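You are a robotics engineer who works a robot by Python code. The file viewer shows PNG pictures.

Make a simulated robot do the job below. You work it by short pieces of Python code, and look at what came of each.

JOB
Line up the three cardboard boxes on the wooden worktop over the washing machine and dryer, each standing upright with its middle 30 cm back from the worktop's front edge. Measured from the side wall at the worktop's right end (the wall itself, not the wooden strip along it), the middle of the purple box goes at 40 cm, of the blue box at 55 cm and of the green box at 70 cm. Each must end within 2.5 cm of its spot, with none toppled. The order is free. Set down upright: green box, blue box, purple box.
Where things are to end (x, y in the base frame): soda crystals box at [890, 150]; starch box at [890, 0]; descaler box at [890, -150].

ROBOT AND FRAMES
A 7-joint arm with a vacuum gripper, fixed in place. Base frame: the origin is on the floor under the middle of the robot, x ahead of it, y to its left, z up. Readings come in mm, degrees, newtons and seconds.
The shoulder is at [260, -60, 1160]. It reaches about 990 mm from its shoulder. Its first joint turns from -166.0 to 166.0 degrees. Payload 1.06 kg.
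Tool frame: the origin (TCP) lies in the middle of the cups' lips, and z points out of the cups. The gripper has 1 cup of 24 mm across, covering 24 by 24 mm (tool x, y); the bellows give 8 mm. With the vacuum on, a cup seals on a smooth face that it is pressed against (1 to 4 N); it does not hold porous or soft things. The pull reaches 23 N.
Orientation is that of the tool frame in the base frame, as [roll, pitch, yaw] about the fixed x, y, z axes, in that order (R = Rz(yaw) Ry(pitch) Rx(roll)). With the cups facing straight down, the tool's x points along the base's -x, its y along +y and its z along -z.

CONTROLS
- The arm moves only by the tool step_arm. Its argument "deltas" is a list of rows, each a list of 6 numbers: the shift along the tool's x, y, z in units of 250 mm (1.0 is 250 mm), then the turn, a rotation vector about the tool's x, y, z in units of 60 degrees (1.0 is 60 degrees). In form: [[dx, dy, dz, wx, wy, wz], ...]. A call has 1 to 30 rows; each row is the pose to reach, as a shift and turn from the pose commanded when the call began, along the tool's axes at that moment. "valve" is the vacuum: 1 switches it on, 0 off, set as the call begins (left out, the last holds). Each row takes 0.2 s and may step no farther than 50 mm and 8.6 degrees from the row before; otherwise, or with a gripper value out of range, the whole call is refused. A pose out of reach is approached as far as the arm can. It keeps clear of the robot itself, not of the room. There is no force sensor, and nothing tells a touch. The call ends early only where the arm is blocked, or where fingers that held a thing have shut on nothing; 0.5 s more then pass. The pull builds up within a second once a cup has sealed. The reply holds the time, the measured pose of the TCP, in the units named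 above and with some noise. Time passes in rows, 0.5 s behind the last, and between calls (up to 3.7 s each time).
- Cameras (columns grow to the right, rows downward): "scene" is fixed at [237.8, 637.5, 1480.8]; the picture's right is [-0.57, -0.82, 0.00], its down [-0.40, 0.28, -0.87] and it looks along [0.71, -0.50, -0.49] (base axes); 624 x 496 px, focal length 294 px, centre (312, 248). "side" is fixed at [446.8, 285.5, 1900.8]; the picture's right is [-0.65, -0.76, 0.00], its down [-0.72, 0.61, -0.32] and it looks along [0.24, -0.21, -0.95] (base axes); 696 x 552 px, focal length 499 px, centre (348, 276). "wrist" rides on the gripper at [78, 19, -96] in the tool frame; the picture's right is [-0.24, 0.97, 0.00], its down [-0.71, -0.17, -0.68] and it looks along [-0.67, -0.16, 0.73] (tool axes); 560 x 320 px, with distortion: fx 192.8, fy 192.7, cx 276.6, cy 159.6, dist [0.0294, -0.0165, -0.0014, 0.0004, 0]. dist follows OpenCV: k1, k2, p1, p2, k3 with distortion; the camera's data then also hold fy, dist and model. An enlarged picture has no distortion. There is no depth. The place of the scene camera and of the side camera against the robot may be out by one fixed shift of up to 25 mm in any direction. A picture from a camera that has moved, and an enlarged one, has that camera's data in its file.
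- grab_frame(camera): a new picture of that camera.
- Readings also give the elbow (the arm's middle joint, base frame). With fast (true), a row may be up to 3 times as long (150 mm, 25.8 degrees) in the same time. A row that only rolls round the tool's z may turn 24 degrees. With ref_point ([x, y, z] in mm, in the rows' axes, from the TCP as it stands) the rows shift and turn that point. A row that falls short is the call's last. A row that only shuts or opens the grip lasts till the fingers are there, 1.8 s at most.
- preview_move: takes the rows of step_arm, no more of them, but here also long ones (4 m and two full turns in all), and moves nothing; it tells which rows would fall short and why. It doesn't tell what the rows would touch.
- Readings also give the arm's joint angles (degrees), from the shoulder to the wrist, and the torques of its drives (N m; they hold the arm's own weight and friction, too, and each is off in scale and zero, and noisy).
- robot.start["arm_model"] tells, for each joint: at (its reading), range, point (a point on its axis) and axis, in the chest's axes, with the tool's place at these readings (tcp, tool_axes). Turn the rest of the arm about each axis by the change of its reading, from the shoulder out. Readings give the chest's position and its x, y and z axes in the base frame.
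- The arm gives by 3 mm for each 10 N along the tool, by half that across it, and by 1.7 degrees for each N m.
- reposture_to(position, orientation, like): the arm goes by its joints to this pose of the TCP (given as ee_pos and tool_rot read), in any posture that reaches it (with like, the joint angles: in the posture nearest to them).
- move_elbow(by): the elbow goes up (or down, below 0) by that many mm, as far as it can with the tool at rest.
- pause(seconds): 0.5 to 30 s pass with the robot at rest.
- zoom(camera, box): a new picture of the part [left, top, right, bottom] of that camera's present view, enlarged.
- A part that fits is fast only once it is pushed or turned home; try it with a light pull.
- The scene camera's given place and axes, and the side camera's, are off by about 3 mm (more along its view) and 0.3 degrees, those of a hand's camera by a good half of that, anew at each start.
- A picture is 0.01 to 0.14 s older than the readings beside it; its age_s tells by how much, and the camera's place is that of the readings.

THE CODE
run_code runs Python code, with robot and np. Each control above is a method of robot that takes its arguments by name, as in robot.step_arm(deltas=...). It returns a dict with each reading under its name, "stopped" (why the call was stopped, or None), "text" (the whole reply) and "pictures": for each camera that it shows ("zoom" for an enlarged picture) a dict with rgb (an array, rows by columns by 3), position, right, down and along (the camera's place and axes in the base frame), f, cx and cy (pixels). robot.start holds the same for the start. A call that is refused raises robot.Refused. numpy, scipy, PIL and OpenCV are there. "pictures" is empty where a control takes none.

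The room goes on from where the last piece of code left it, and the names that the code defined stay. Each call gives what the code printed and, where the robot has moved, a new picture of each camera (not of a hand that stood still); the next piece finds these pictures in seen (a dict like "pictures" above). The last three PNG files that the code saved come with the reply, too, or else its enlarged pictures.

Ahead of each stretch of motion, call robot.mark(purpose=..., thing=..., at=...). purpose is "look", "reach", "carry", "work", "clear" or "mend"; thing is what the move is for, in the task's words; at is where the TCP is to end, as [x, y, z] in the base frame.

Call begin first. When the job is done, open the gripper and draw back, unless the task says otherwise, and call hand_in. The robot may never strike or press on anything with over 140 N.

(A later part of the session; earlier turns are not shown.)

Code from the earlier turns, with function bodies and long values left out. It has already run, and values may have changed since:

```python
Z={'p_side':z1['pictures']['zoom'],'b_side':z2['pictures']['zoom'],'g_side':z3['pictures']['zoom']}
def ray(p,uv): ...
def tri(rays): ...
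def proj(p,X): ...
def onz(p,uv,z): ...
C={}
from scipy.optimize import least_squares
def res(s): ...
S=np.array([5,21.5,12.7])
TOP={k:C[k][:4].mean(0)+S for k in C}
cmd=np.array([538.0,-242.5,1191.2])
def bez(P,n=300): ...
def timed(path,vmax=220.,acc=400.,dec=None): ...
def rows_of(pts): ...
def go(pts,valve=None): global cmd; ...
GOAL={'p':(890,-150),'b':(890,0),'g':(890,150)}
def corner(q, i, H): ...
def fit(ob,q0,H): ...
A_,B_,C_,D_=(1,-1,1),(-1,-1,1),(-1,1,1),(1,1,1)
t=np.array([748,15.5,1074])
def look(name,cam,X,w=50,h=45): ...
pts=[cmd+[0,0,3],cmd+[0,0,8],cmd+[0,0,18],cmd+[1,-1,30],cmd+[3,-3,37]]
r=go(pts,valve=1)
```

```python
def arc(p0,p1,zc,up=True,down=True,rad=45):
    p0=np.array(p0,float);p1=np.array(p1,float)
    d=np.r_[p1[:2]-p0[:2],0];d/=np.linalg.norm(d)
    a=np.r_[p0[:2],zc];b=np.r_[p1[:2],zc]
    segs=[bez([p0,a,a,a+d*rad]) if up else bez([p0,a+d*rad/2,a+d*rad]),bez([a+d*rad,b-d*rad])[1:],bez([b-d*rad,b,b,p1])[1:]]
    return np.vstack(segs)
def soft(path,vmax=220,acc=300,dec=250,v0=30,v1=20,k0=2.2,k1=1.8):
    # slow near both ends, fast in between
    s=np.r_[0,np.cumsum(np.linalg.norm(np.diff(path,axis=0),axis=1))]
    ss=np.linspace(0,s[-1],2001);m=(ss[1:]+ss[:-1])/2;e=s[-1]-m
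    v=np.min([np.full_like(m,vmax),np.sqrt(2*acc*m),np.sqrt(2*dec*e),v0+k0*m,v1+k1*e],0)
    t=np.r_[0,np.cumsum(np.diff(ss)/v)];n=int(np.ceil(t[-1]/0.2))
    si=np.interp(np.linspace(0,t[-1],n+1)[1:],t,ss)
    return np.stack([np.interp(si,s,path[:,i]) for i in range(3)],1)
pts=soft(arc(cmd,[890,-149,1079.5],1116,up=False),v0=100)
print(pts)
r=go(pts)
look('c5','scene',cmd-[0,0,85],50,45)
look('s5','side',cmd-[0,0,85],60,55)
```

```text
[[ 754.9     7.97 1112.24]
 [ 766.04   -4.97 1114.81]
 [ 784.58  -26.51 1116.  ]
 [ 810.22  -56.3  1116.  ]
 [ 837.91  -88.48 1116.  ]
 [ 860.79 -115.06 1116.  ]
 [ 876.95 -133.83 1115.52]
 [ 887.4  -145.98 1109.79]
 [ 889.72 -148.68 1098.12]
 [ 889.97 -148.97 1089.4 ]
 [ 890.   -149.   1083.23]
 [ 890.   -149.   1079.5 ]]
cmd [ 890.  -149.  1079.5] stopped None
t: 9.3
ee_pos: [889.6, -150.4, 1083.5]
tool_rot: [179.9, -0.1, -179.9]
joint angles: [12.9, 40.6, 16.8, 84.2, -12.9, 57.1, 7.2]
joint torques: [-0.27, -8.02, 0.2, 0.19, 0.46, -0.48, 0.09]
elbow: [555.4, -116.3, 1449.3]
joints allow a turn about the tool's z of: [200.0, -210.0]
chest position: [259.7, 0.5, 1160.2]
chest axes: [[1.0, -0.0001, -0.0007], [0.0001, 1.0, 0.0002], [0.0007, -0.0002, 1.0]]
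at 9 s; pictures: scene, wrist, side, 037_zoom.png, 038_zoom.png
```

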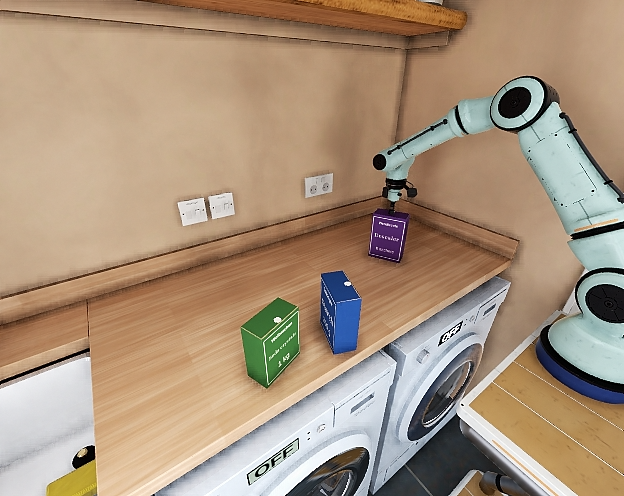

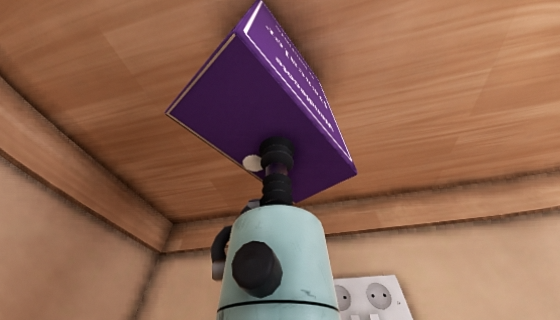

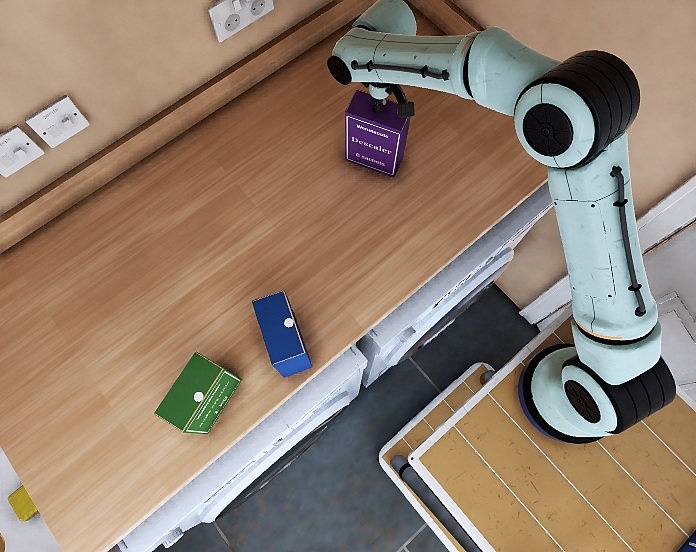

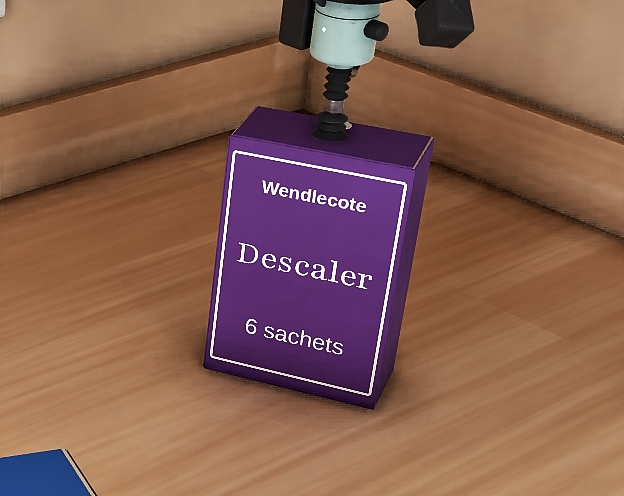

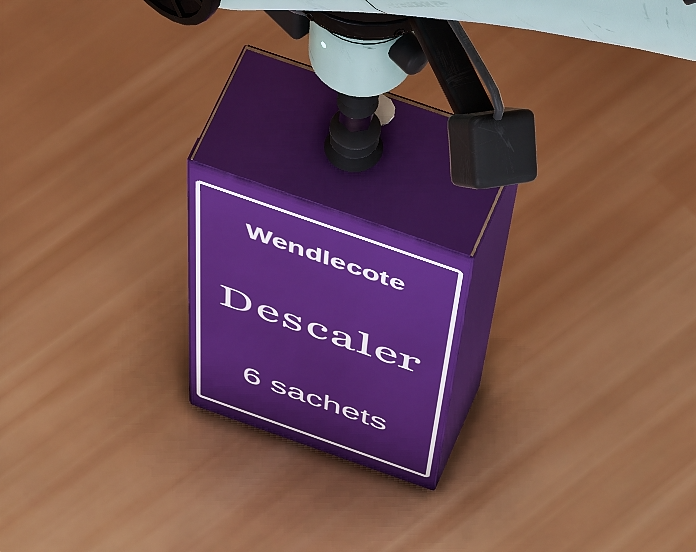

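```python
fit([('s5',A_,(246,44)),('s5',D_,(188,160)),('s5',C_,(474,258)),('s5',(1,1,0),(191,403)),('s5',(-1,1,0),(436,490)),
 ('c5',A_,(257,106)),('c5',B_,(434,136)),('c5',C_,(415,170)),('c5',D_,(229,136)),('c5',(1,1,0),(204,367)),('c5',(-1,1,0),(373,409))],[890,-150,1080,27],180)
robot.mark(purpose='clear',thing='purple box',at=[888,-145,1108])
c=cmd.copy()
r=go([c,c+[0,0,1],c+[0,0,2],c+[0,0,7],c+[0,0,17],c+[-2,4,29]],valve=0)
def mask(rgb,k):
    import cv2
    h=cv2.cvtColor(rgb,cv2.COLOR_RGB2HSV)
    lo,hi={'p':(128,155),'b':(100,122),'g':(45,75)}[k]
    m=((h[...,0]>=lo)&(h[...,0]<=hi)&(h[...,1]>90)&(h[...,2]>30)).astype(np.uint8)
    m=cv2.morphologyEx(m,cv2.MORPH_CLOSE,np.ones((5,5),np.uint8))
    n,l,st,ce=cv2.connectedComponentsWithStats(m);i=1+np.argmax(st[1:,4])
    return st[i],ce[i]
m0=mask(seen['scene']['rgb'],'p');m1=mask(robot.grab_frame(camera='scene')['pictures']['scene']['rgb'],'p')
print(m0,m1)
if abs((m0[0][1]+m0[0][3])-(m1[0][1]+m1[0][3]))<=2:
    robot.mark(purpose='reach',thing='blue box',at=[678,271,1066])
    pts=soft(bez([cmd,[878,-125,1135],[690,248,1135],[678.5,271.5,1125],[678.5,271.5,1090]]),vmax=240,acc=400,dec=350,v0=100,v1=60)
    print(pts)
    r=go(pts)
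    Z['b_scene2']=robot.zoom(camera='scene',box=[295,265,385,360])['pictures']['zoom']
    Z['w6']=robot.zoom(camera='wrist',box=[170,20,390,230])['pictures']['zoom']
```

```text
[ 893.03 -150.59 1078.57   27.36] res [ 1.64  0.01  2.18 -0.03  1.54  0.07  1.5   0.94  0.36  0.86 -1.58 -0.79
 -1.38 -0.03 -1.75 -1.   -0.45 -0.96 -0.71  0.82 -1.09  0.44]
cmd [ 888.  -145.  1108.5] stopped None
t: 11.4
ee_pos: [888.2, -144.1, 1109.8]
tool_rot: [179.9, -0.2, 180.0]
joint angles: [12.6, 38.5, 17.2, 83.4, -12.2, 60.0, 7.3]
joint torques: [0.08, -23.78, 1.29, -7.92, -0.71, 0.0, 0.05]
elbow: [543.6, -113.5, 1456.8]
joints allow a turn about the tool's z of: [200.0, -210.0]
chest position: [260.3, 0.4, 1160.0]
chest axes: [[1.0, 0.0, -0.0012], [0.0, 1.0, 0.0004], [0.0012, -0.0004, 1.0]]
(array([ 370,  210,   39,   51, 1504], dtype=int32), array([388.3 , 234.24])) (array([ 370,  209,   38,   52, 1514], dtype=int32), array([388.32, 233.76]))
[[ 884.69 -138.4  1112.56]
 [ 874.25 -117.66 1117.73]
 [ 856.77  -82.94 1122.24]
 [ 835.69  -41.07 1125.48]
 [ 814.58    0.85 1127.47]
 [ 793.46   42.8  1128.58]
 [ 772.33   84.77 1128.89]
 [ 751.22  126.73 1128.34]
 [ 730.12  168.67 1126.67]
 [ 709.53  209.62 1123.23]
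 [ 694.05  240.44 1118.02]
 [ 683.67  261.15 1110.2 ]
 [ 678.83  270.82 1097.44]
 [ 678.5   271.5  1090.  ]]
cmd [ 678.5  271.5 1090. ] stopped None
t: 14.6
ee_pos: [678.4, 272.2, 1091.5]
tool_rot: [179.9, -0.2, 180.0]
joint angles: [-28.7, 28.1, 21.9, 106.6, -13.7, 47.9, 57.5]
joint torques: [0.29, -20.15, 1.33, -7.1, -0.6, -0.1, 0.02]
elbow: [452.8, 62.6, 1508.0]
joints allow a turn about the tool's z of: [170.0, -270.0]
chest position: [260.2, 1.2, 1160.1]
chest axes: [[1.0, 0.0001, -0.0011], [-0.0001, 1.0, -0.0003], [0.0011, 0.0003, 1.0]]
at 15 s; pictures: scene, wrist, side, 043_zoom.png, 044_zoom.png
```

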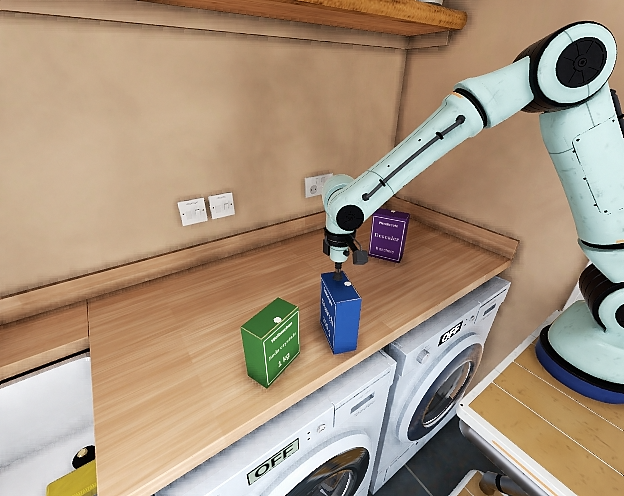

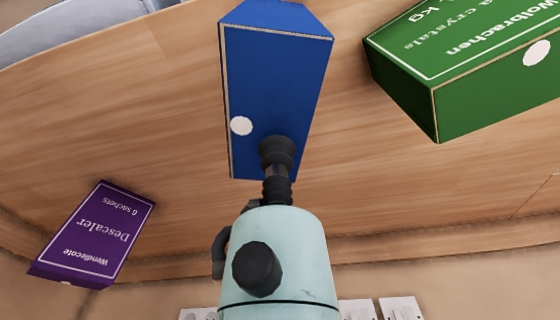

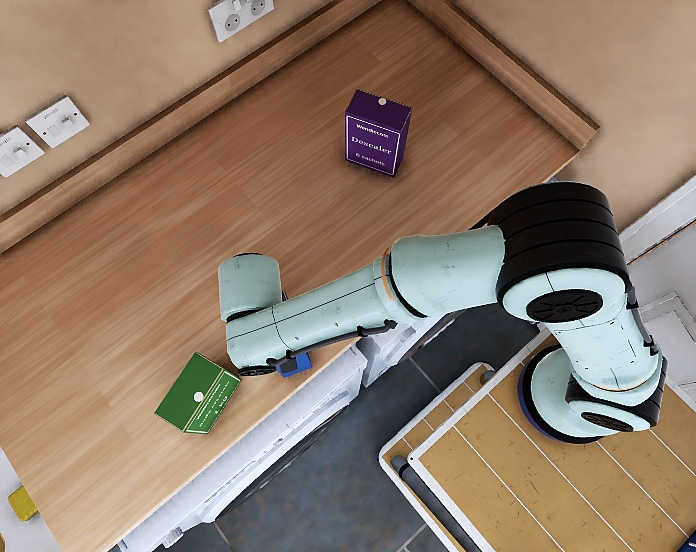

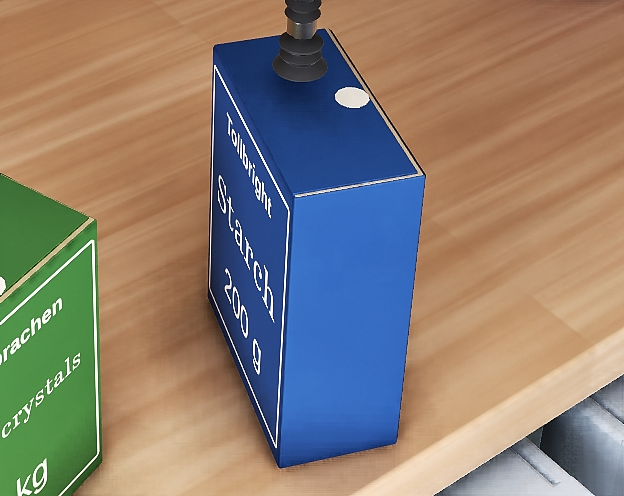

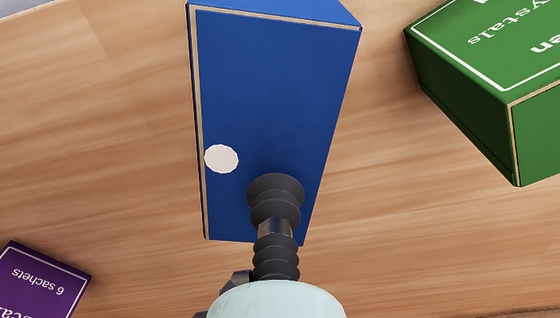

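```python
qb=fit([('w6',B_,(186,2)),('w6',C_,(363,27)),('w6',D_,(304,246)),('w6',A_,(204,240))],[678,272,1066,-20],165)
print(Z['w6']['position']-[-78,19,96])
Z['w7']=robot.zoom(camera='wrist',box=[350,0,560,160])['pictures']['zoom']
for X in C['g']: print(proj(Z['w7'],X+S))
```

```text
[ 677.32  265.79 1069.61  -20.04] res [ 0.42  0.2  -0.23 -0.64 -0.85  0.67  0.46  0.11]
[ 679.7  271.5 1092.2]
[231.07 284.43]
[220.45 184.1 ]
[744.46 -65.44]
[613.97 139.45]
[92.93 97.04]
[300.22 -35.21]
at 15 s; pictures: 046_zoom.png
```

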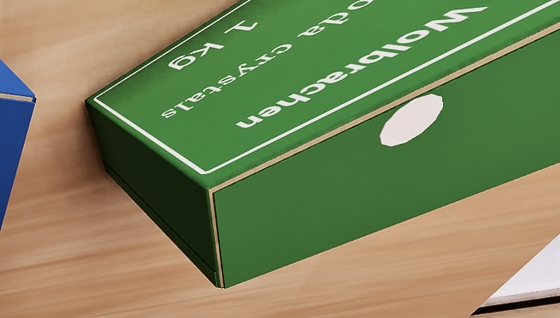

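```python
tcp=Z['w6']['position']-[-78,19,96]
print(proj(Z['w6'],tcp))
for z in (1089,1091,1093): print(onz(Z['b_scene2'],(299.5,67),z-S[2])+S)
print(TOP['b'])
qg=fit([('w7',(-1,-1,1),(221,289)),('w7',(-1,1,1),(209,189)),('w7',(-1,1,0),(84,101)),('w7',(-1,-1,0),(106,172))],[691,454,1051,110],150)
```

```text
[274.95 194.21]
[ 679.54  277.84 1089.  ]
[ 677.38  279.72 1091.  ]
[ 675.22  281.61 1093.  ]
[ 677.5   271.94 1066.29]
[ 690.39  447.65 1055.    109.66] res [-0.37  0.69 -0.64  0.05  0.72 -1.01  1.11 -0.08]
at 15 s; pictures: none, as the robot has not moved
```

```python
robot.mark(purpose='reach',thing='blue box',at=[678,267,1067])
r=go([[678.2,269.5,1085],[677.7,267.2,1077],[677.5,266.8,1070.5],[677.5,266.8,1066],[677.5,266.8,1064],[677.5,266.8,1064]],valve=1)
robot.mark(purpose='carry',thing='blue box',at=[890,0,1067])
c=cmd.copy()
r=go([c+[0,0,2],c+[0,0,6],c+[0,0,15],c+[1,-1,27],c+[3,-3,34]])
look('c6','scene',cmd-[0,0,80],65,60)
Z['w8']=robot.zoom(camera='wrist',box=[150,0,400,225])['pictures']['zoom']
```

```text
cmd [ 677.5  266.8 1064. ] stopped None
t: 15.9
ee_pos: [677.4, 266.3, 1069.0]
tool_rot: [179.9, -0.1, 180.0]
joint angles: [-29.0, 29.6, 20.9, 108.5, -14.5, 44.5, 57.9]
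joint torques: [0.2, -5.15, 0.0, 1.03, 0.62, -0.14, 0.03]
elbow: [460.9, 65.5, 1501.0]
joints allow a turn about the tool's z of: [170.0, -270.0]
chest position: [259.6, 0.8, 1160.3]
chest axes: [[1.0, 0.0, -0.0006], [0.0, 1.0, 0.0], [0.0006, 0.0, 1.0]]
cmd [ 680.5  263.8 1098. ] stopped None
t: 17.3
ee_pos: [679.4, 263.6, 1099.6]
tool_rot: [-180.0, -0.2, 180.0]
joint angles: [-28.0, 27.1, 21.8, 106.5, -12.9, 48.8, 56.2]
joint torques: [-0.08, -10.3, 0.51, -1.69, 0.18, -0.11, 0.08]
elbow: [450.4, 56.2, 1511.9]
joints allow a turn about the tool's z of: [170.0, -270.0]
chest position: [259.9, 0.9, 1160.2]
chest axes: [[1.0, 0.0, -0.0009], [0.0, 1.0, -0.0001], [0.0009, 0.0001, 1.0]]
at 17 s; pictures: scene, wrist, side, 049_zoom.png, 050_zoom.png
```

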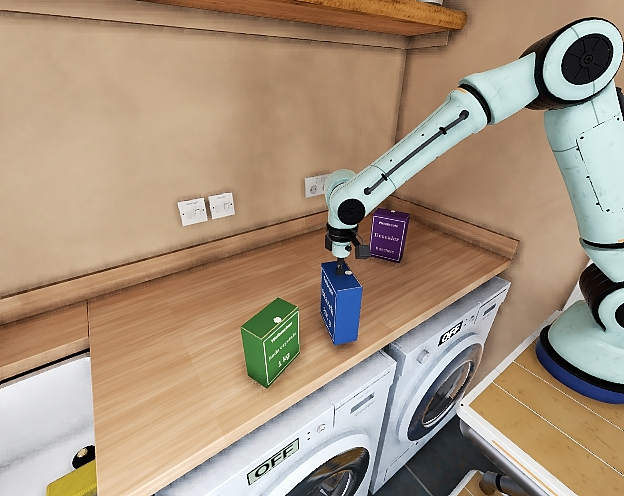

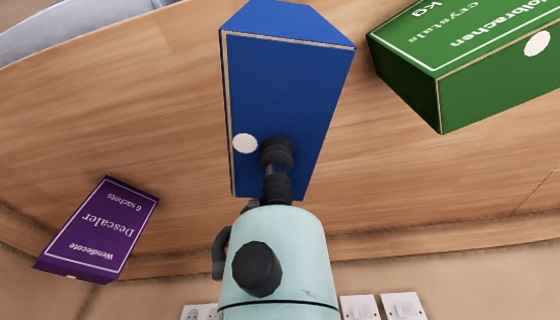

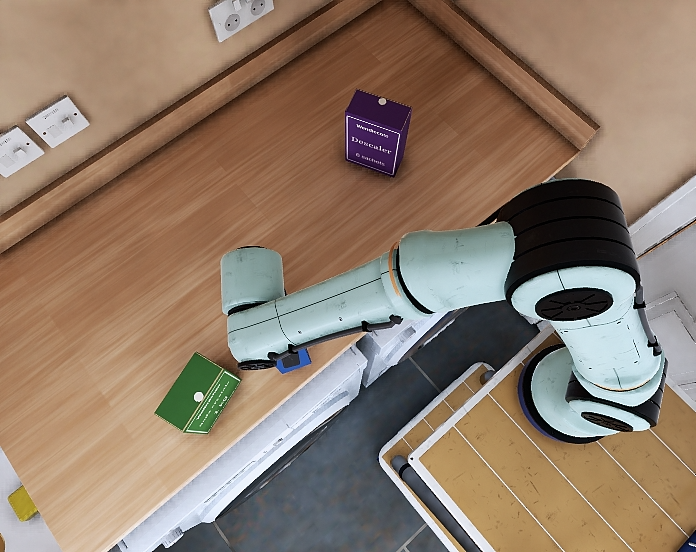

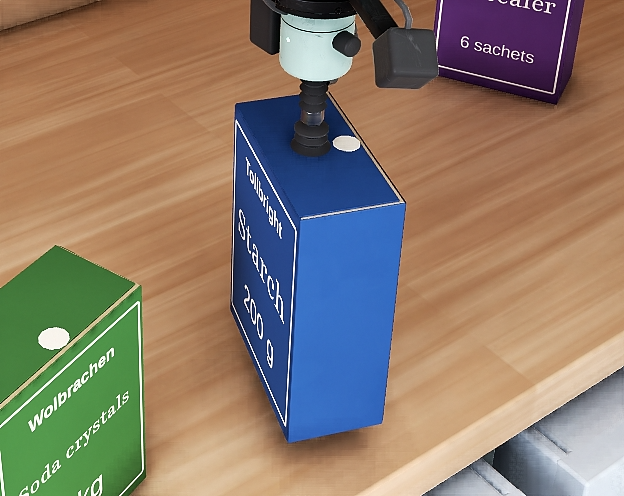

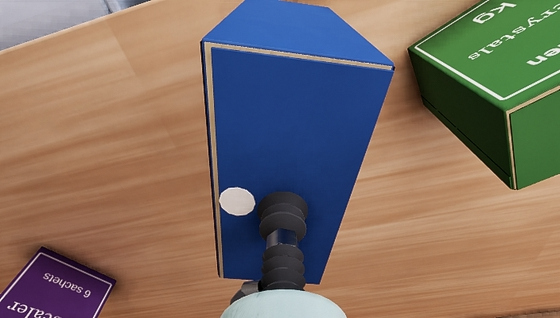

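```python
qb=fit([('w8',B_,(201,41)),('w8',C_,(395,67)),('w8',D_,(321,284)),('w8',A_,(219,278))],[680,263,1099,-20],165)
print('offset',qb[:3]-(Z['w8']['position']-[-78,19,96]))
pts=soft(arc(cmd,[891,0.5,1066],1103,up=False),v0=100)
r=go(pts)
look('c7','scene',cmd-[0,0,80],55,50)
look('s7','side',cmd-[0,0,80],70,60)
```

```text
[ 679.13  264.94 1097.79  -19.87] res [ 0.35  0.18 -0.15 -0.57 -0.86  0.45  0.44  0.28]
offset [-1.17 -0.56 -1.91]
cmd [ 891.     0.5 1066. ] stopped None
t: 20.7
ee_pos: [890.5, 0.1, 1070.3]
tool_rot: [179.9, -0.2, -179.9]
joint angles: [1.2, 41.4, 19.6, 86.1, -15.7, 55.3, 22.9]
joint torques: [-0.86, -8.87, 0.65, -0.28, 0.64, -0.21, 0.12]
elbow: [563.2, -55.9, 1444.0]
joints allow a turn about the tool's z of: [190.0, -230.0]
chest position: [259.8, 0.6, 1160.2]
chest axes: [[1.0, 0.0, -0.0007], [0.0, 1.0, 0.0002], [0.0007, -0.0002, 1.0]]
at 21 s; pictures: scene, wrist, side, 053_zoom.png, 054_zoom.png
```

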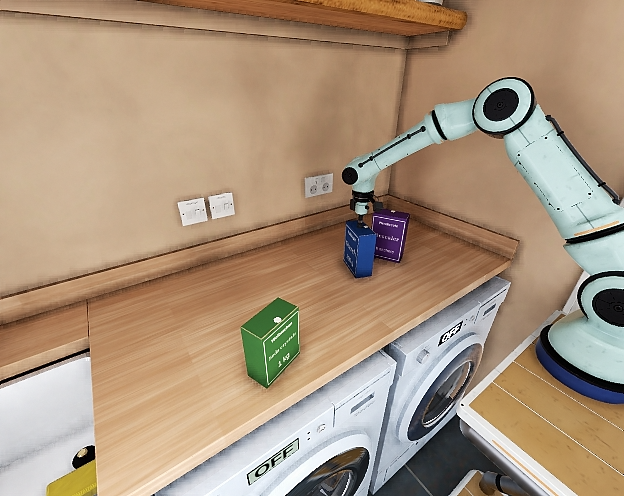

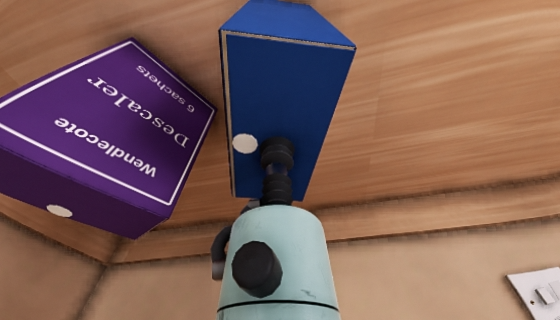

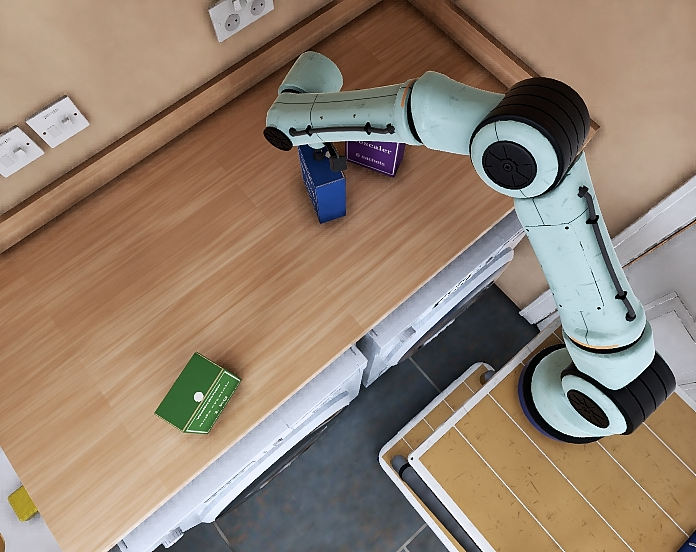

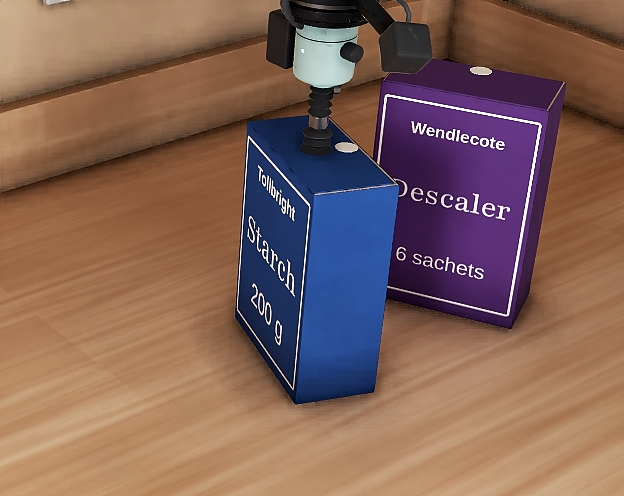

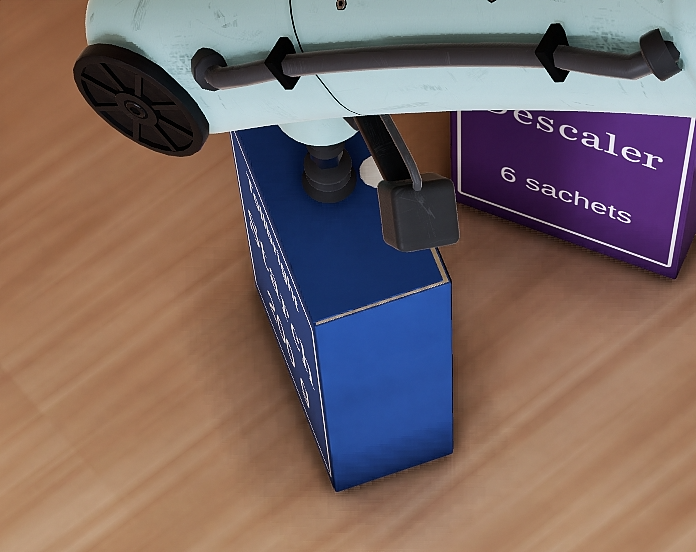

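```python
robot.mark(purpose='clear',thing='blue box',at=[889,4,1095])
c=cmd.copy()
r=go([c,c+[0,0,1],c+[0,0,2],c+[0,0,7],c+[0,0,17],c+[-2,4,29]],valve=0)
def crop(rgb):
    a=rgb.copy();a[:,480:]=0;a[400:]=0;return a
m0=mask(crop(seen['scene']['rgb']),'b');m1=mask(crop(robot.grab_frame(camera='scene')['pictures']['scene']['rgb']),'b')
print(m0,m1)
if abs((m0[0][1]+m0[0][3])-(m1[0][1]+m1[0][3]))<=2:
    robot.mark(purpose='reach',thing='green box',at=[691,448,1053])
    pts=soft(bez([cmd,[880,24,1120],[702,424,1120],[691.5,448,1110],[691.5,448,1075]]),vmax=240,acc=400,dec=350,v0=100,v1=60)
    r=go(pts)
    Z['g_scene2']=robot.zoom(camera='scene',box=[222,282,322,392])['pictures']['zoom']
    Z['w9']=robot.zoom(camera='wrist',box=[150,40,410,210])['pictures']['zoom']
```

```text
cmd [ 889.     4.5 1095. ] stopped None
t: 22.7
ee_pos: [889.4, 3.0, 1096.5]
tool_rot: [-180.0, -0.2, -179.9]
joint angles: [1.1, 39.3, 20.1, 85.1, -14.9, 58.3, 22.7]
joint torques: [0.09, -23.56, 1.9, -8.13, -0.68, 0.07, 0.04]
elbow: [552.2, -51.9, 1456.4]
joints allow a turn about the tool's z of: [190.0, -230.0]
chest position: [260.3, 0.7, 1160.1]
chest axes: [[1.0, 0.0, -0.0012], [0.0, 1.0, 0.0001], [0.0012, -0.0001, 1.0]]
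(array([ 345,  221,   32,   56, 1402], dtype=int32), array([359.56, 248.26])) (array([ 345,  220,   32,   57, 1431], dtype=int32), array([359.56, 247.73]))
cmd [ 691.5  448.  1075. ] stopped None
t: 26.5
ee_pos: [691.5, 448.7, 1076.4]
tool_rot: [-180.0, -0.2, 180.0]
joint angles: [-42.4, 45.4, 22.1, 77.6, -17.9, 60.5, 67.4]
joint torques: [0.24, -26.45, 2.19, -7.89, -0.72, -0.04, 0.06]
elbow: [486.9, 168.0, 1424.4]
joints allow a turn about the tool's z of: [140.0, -270.0]
chest position: [260.7, 1.0, 1159.2]
chest axes: [[1.0, 0.0001, -0.0011], [-0.0001, 1.0, -0.0007], [0.0011, 0.0007, 1.0]]
at 27 s; pictures: scene, wrist, side, 059_zoom.png, 060_zoom.png
```

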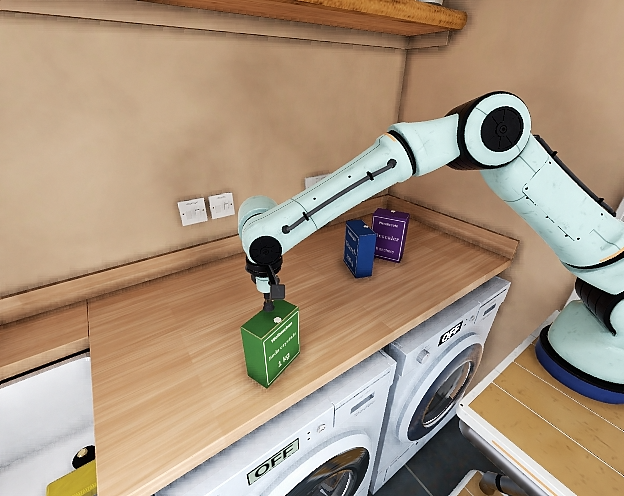

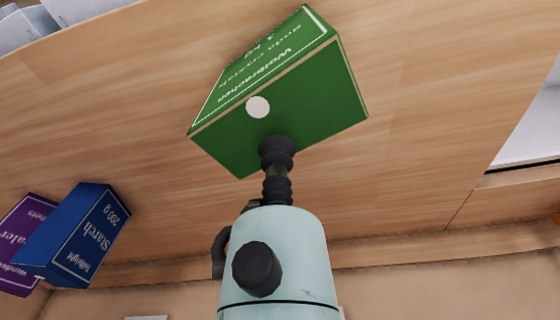

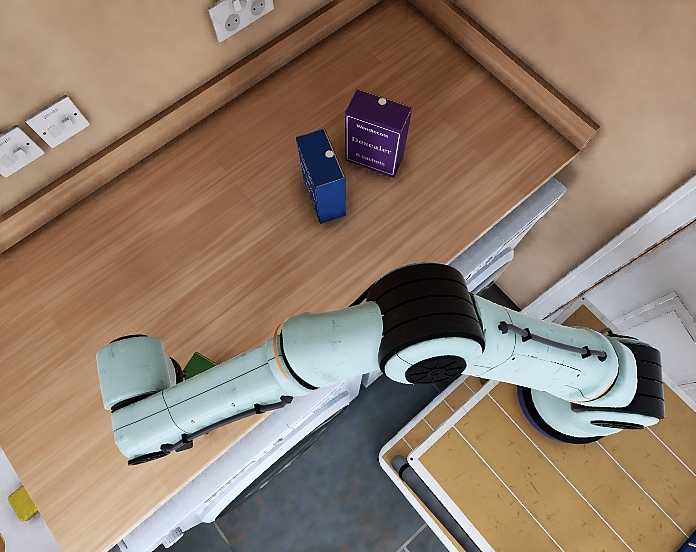

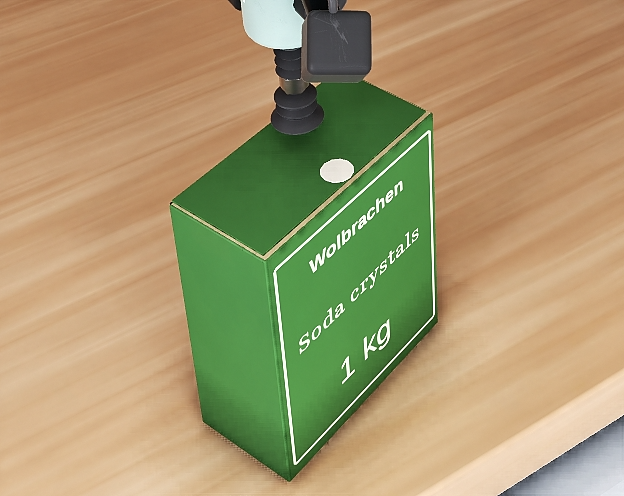

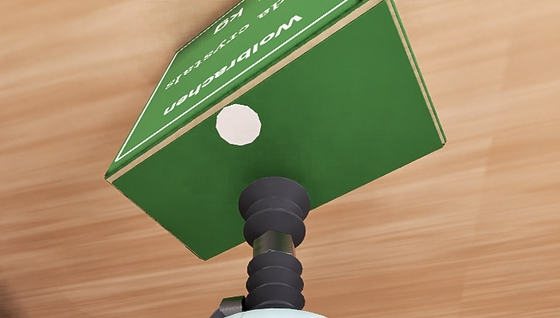

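```python
qg=fit([('w9',(-1,-1,1),(204,261)),('w9',(-1,1,1),(104,177)),('w9',(1,-1,1),(446,146))],[691,448,1053,110],150)
off=qg[:3]-(Z['w9']['position']-[-78,19,96]);print('off',off)
if np.linalg.norm(off[:2])<6:
    t=np.r_[cmd[:2]+off[:2]+[1.2,0.4],1050.5]
    robot.mark(purpose='reach',thing='green box',at=[round(t[0]),round(t[1]),1053])
    r=go([np.r_[(cmd[:2]+t[:2])/2,1070],t+[0,0,12],t+[0,0,6],t+[0,0,2],t,t,t,t],valve=1)
    robot.mark(purpose='carry',thing='green box',at=[890,150,1053])
    c=cmd.copy()
    r=go([c+[0,0,2],c+[0,0,5],c+[0,0,10],c+[0,0,18],c+[1,-1,28],c+[2,-3,34]])
    look('c8','scene',cmd-[0,0,75],70,65)
    Z['w10']=robot.zoom(camera='wrist',box=[140,0,420,225])['pictures']['zoom']
```

```text
[ 690.4   446.65 1052.26  109.29] res [-0.67 -0.33  0.34  0.38  0.19 -0.11]
off [ -0.9   -1.65 -23.84]
cmd [ 691.8   446.75 1050.5 ] stopped None
t: 28.2
ee_pos: [692.1, 446.0, 1053.7]
tool_rot: [-180.0, -0.1, 179.9]
joint angles: [-41.8, 46.9, 22.7, 79.0, -19.3, 58.0, 68.3]
joint torques: [-0.91, -10.28, 1.63, -0.29, 0.75, -0.45, 0.02]
elbow: [494.9, 167.6, 1414.8]
joints allow a turn about the tool's z of: [140.0, -270.0]
chest position: [261.0, 1.4, 1159.8]
chest axes: [[1.0, 0.0, -0.0007], [0.0, 1.0, 0.0], [0.0007, 0.0, 1.0]]
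cmd [ 693.8   443.75 1084.5 ] stopped None
t: 30.5
ee_pos: [693.1, 443.9, 1085.7]
tool_rot: [-180.0, -0.2, 180.0]
joint angles: [-41.4, 45.0, 23.2, 77.5, -18.5, 61.4, 67.5]
joint torques: [0.04, -14.8, 0.96, -1.9, 0.3, -0.1, 0.05]
elbow: [487.4, 163.6, 1428.3]
joints allow a turn about the tool's z of: [140.0, -270.0]
chest position: [261.1, 1.8, 1159.8]
chest axes: [[1.0, 0.0, -0.0009], [0.0, 1.0, -0.0003], [0.0009, 0.0003, 1.0]]
at 31 s; pictures: scene, wrist, side, 064_zoom.png, 065_zoom.png
```

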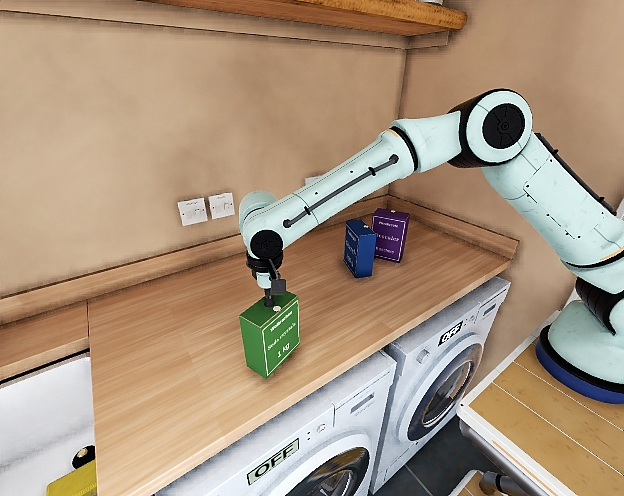

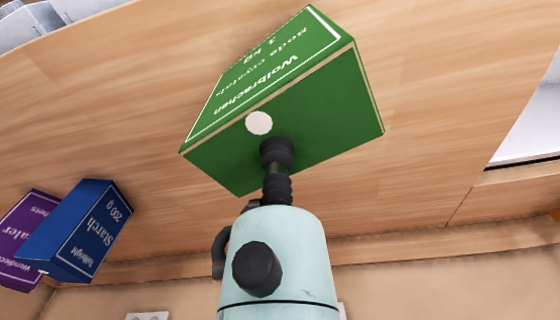

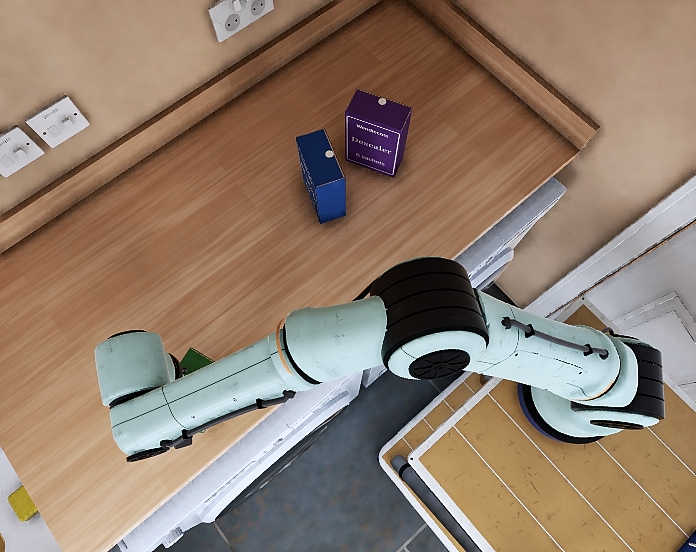

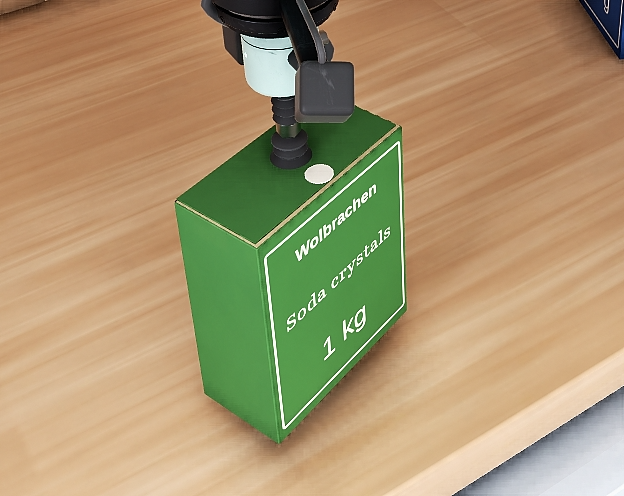

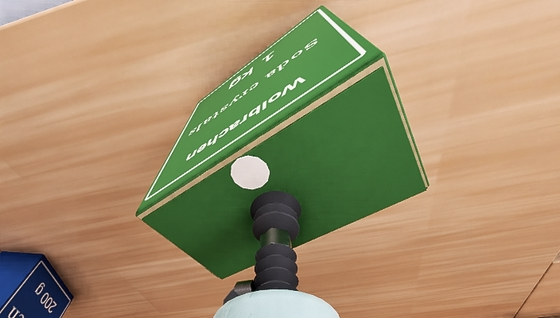

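```python
qg=fit([('w10',(-1,-1,1),(222,280)),('w10',(-1,1,1),(135,214)),('w10',(1,-1,1),(429,189)),('w10',(1,1,1),(385,53)),('w10',(1,1,0),(322,4))],[693,444,1085,110],150)
print('off',qg[:3]-(Z['w10']['position']-[-78,19,96]))
pts=soft(arc(cmd,[891,150.5,1051.5],1088,up=False),v0=100,vmax=200,acc=250,dec=220)
r=go(pts)
look('c9','scene',cmd-[0,40,70],65,55)
look('s9','side',cmd-[0,30,80],80,65)
```

```text
[ 690.89  446.71 1082.32  110.02] res [-1.   -0.57  0.06  0.67  0.58 -0.73 -0.27  0.21  0.76  0.4 ]
off [-2.61  0.61 -2.08]
cmd [ 891.   150.5 1051.5] stopped None
t: 34.1
ee_pos: [891.1, 149.9, 1054.2]
tool_rot: [-180.0, -0.1, 179.9]
joint angles: [-11.9, 46.6, 20.5, 78.7, -17.5, 57.9, 36.0]
joint torques: [-0.25, -12.7, 0.96, -0.51, 0.57, -0.16, 0.13]
elbow: [576.2, 18.9, 1416.8]
joints allow a turn about the tool's z of: [170.0, -240.0]
chest position: [261.1, 1.3, 1159.8]
chest axes: [[1.0, -0.0001, -0.0009], [0.0001, 1.0, 0.0], [0.0009, 0.0, 1.0]]
at 34 s; pictures: scene, wrist, side, 068_zoom.png, 069_zoom.png
```

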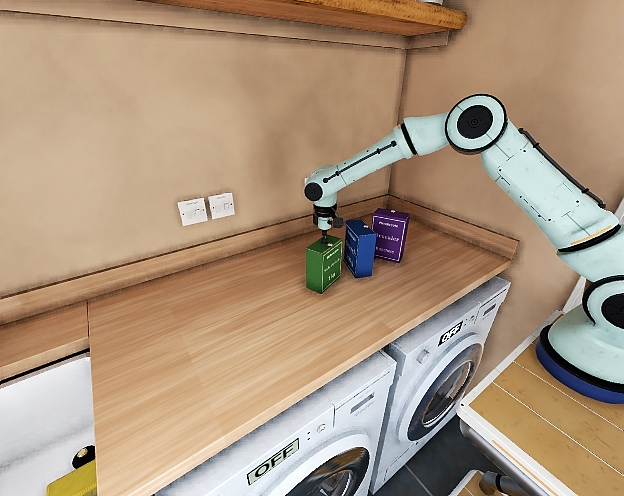

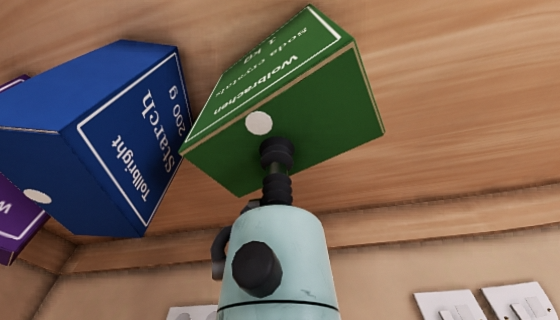

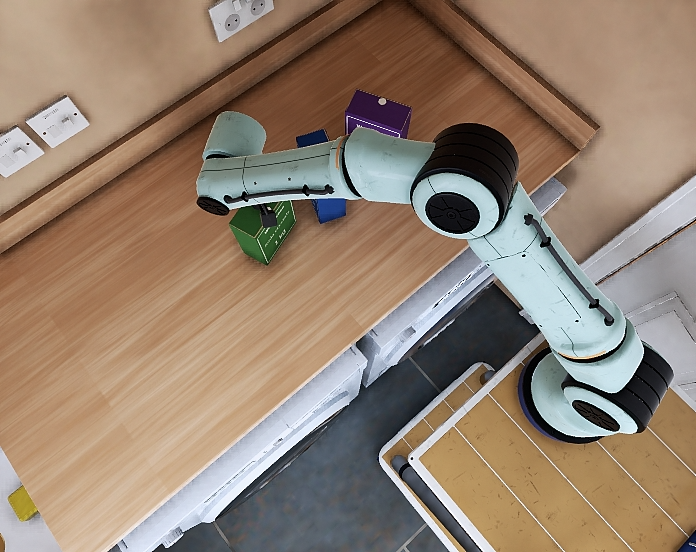

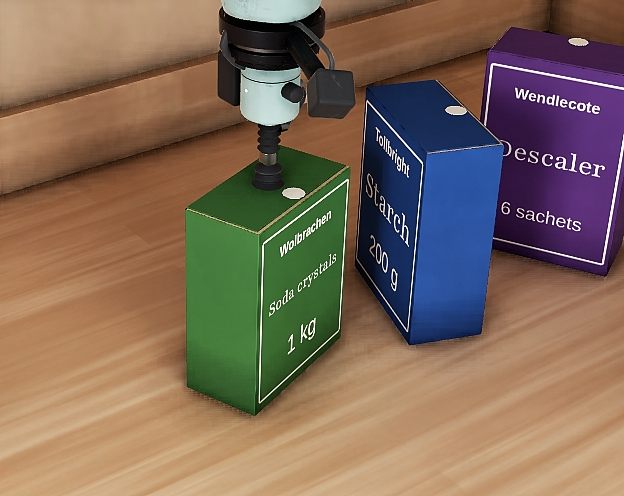

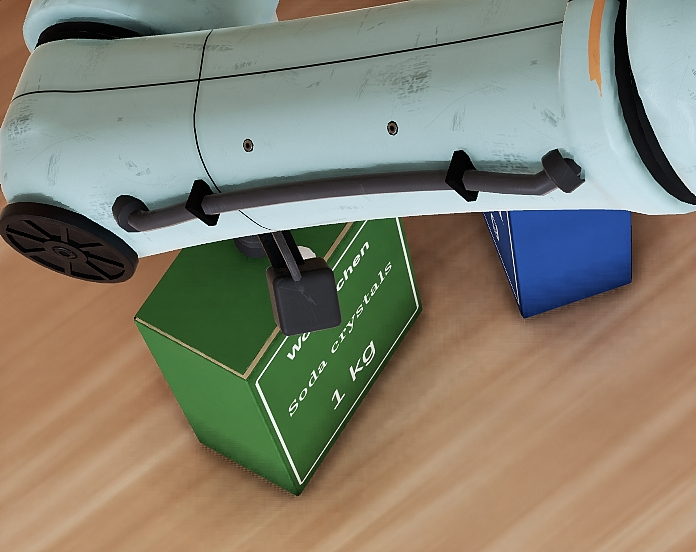

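```python
robot.mark(purpose='clear',thing='green box',at=[790,150,1190])
c=cmd.copy()
pts=np.vstack([[c,c+[0,0,0.5],c+[0,0,1]],soft(bez([c+[0,0,1],c+[0,0,70],c+[0,0,115],[790,150,1190]]),v0=20,v1=100)])
r=go(pts,valve=0)
look('cF','scene',[890,0,990],62,52)
look('sF','side',[890,0,990],100,95)
Z['wF']=robot.zoom(camera='wrist',box=[40,110,380,320])['pictures']['zoom']
```

```text
cmd [ 790.  150. 1190.] stopped None
t: 37.4
ee_pos: [790.3, 148.9, 1192.4]
tool_rot: [179.9, -0.1, 179.9]
joint angles: [-11.0, 26.2, 24.1, 91.9, -11.6, 64.4, 38.0]
joint torques: [0.51, -19.39, 1.5, -8.59, -0.73, 0.05, 0.01]
elbow: [468.1, -1.6, 1511.9]
joints allow a turn about the tool's z of: [180.0, -250.0]
chest position: [261.4, 1.5, 1159.7]
chest axes: [[1.0, 0.0, -0.0011], [0.0, 1.0, -0.0001], [0.0011, 0.0001, 1.0]]
at 37 s; pictures: scene, wrist, side, 072_zoom.png, 073_zoom.png, 074_zoom.png
```

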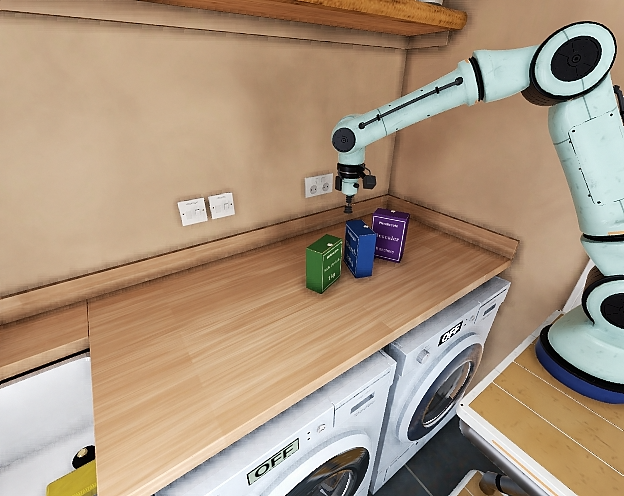

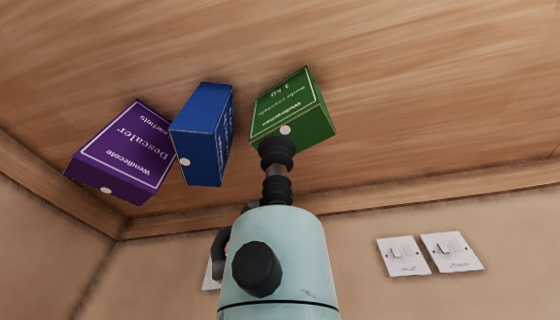

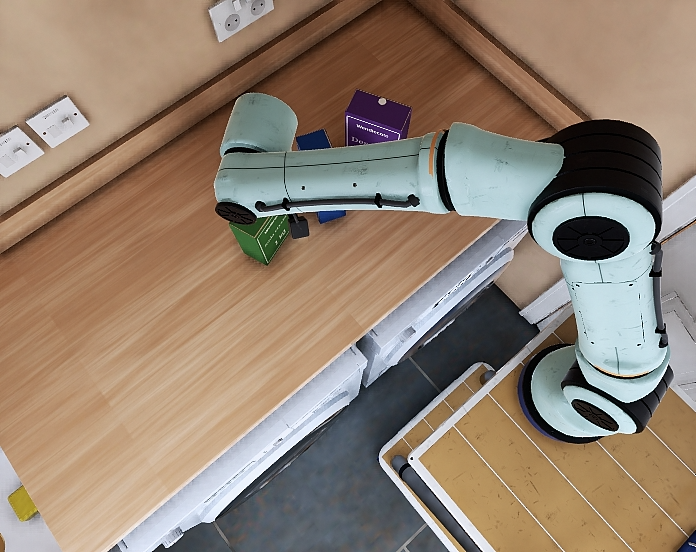

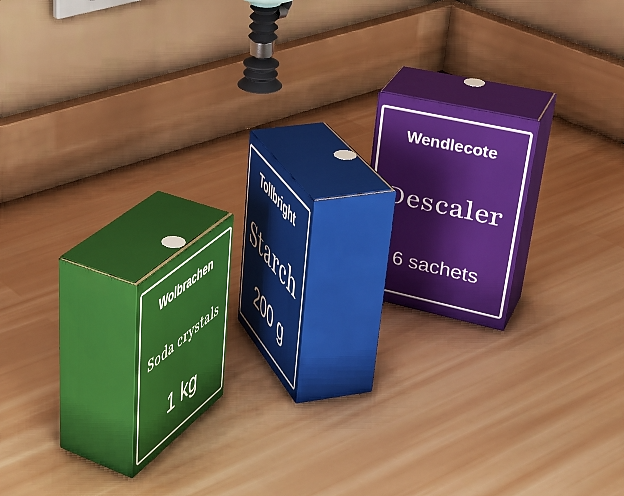

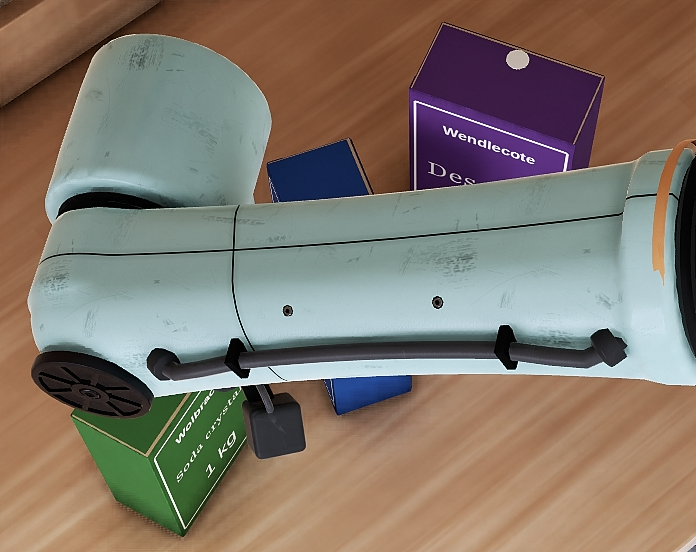

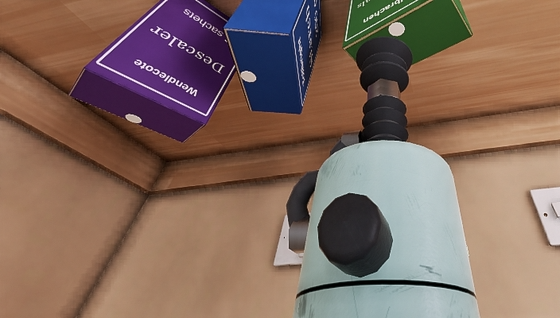

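```python
F={}
F['p']=fit([('cF',A_,(403,67)),('cF',B_,(556,93)),('cF',C_,(540,122)),('cF',D_,(379,92)),('cF',(-1,1,0),(503,330)),('sF',A_,(443,22)),('sF',B_,(605,76)),('sF',C_,(576,144)),('sF',D_,(409,88))],[890,-150,1081,27],180)
F['b']=fit([('cF',A_,(323,122)),('cF',B_,(394,191)),('cF',C_,(313,200)),('cF',D_,(249,129)),('cF',(-1,1,0),(296,403)),('cF',(-1,-1,0),(372,392)),('sF',A_,(350,138)),('sF',D_,(267,162)),('sF',(-1,1,0),(337,415))],[890,0,1066,-20],165)
F['g']=fit([('cF',(-1,-1,1),(160,191)),('cF',(-1,1,1),(233,213)),('cF',(1,1,1),(137,286)),('cF',(1,-1,1),(59,258)),('cF',(1,1,0),(132,478)),('sF',(1,1,1),(147,457)),('sF',(1,1,0),(183,537)),('sF',(1,-1,1),(73,418))],[890,150,1051,110],150)
cn,e=tri([(ray(Z['corner_scene'],(411,203))[0]+S,ray(Z['corner_scene'],(411,203))[1]),ray(Z['corner_w'],(137,210))])
print('front corner at wall',cn,e)
for k,q in F.items(): print(k,q,'error',q[:2]-GOAL[k],'from edge/wall',q[:2]-cn[:2])
```

```text
[ 893.19 -150.85 1079.09   27.66] res [-1.99 -0.67 -1.49 -0.18 -1.86 -0.8  -0.73 -0.05 -0.72 -0.24  1.38 -0.02
  1.81  0.1   1.17  0.99  2.52  0.88]
[ 891.41    2.98 1065.38  -19.84] res [ 0.01 -0.29  0.04 -0.55 -0.42  0.51 -0.48  0.83 -0.91 -0.42 -1.24 -1.38
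  0.78 -0.47  0.83  1.08  1.62  0.59]
[ 890.6   155.31 1051.2   109.38] res [-0.37 -0.37  0.13  0.19 -1.15 -0.2  -0.76  0.17 -0.28 -0.32  1.63  1.15
  1.23  0.61 -0.3  -1.48]
front corner at wall [ 600.73 -560.9   968.24] [np.float64(1.3330613531302822), np.float64(1.3330613531302098)]
p [ 893.19 -150.85 1079.09   27.66] error [ 3.19 -0.85] from edge/wall [292.46 410.05]
b [ 891.41    2.98 1065.38  -19.84] error [1.41 2.98] from edge/wall [290.68 563.89]
g [ 890.6   155.31 1051.2   109.38] error [0.6  5.31] from edge/wall [289.87 716.21]
at 37 s; pictures: none, as the robot has not moved
```

Request:
hand_in()

```text
Handed in.
```

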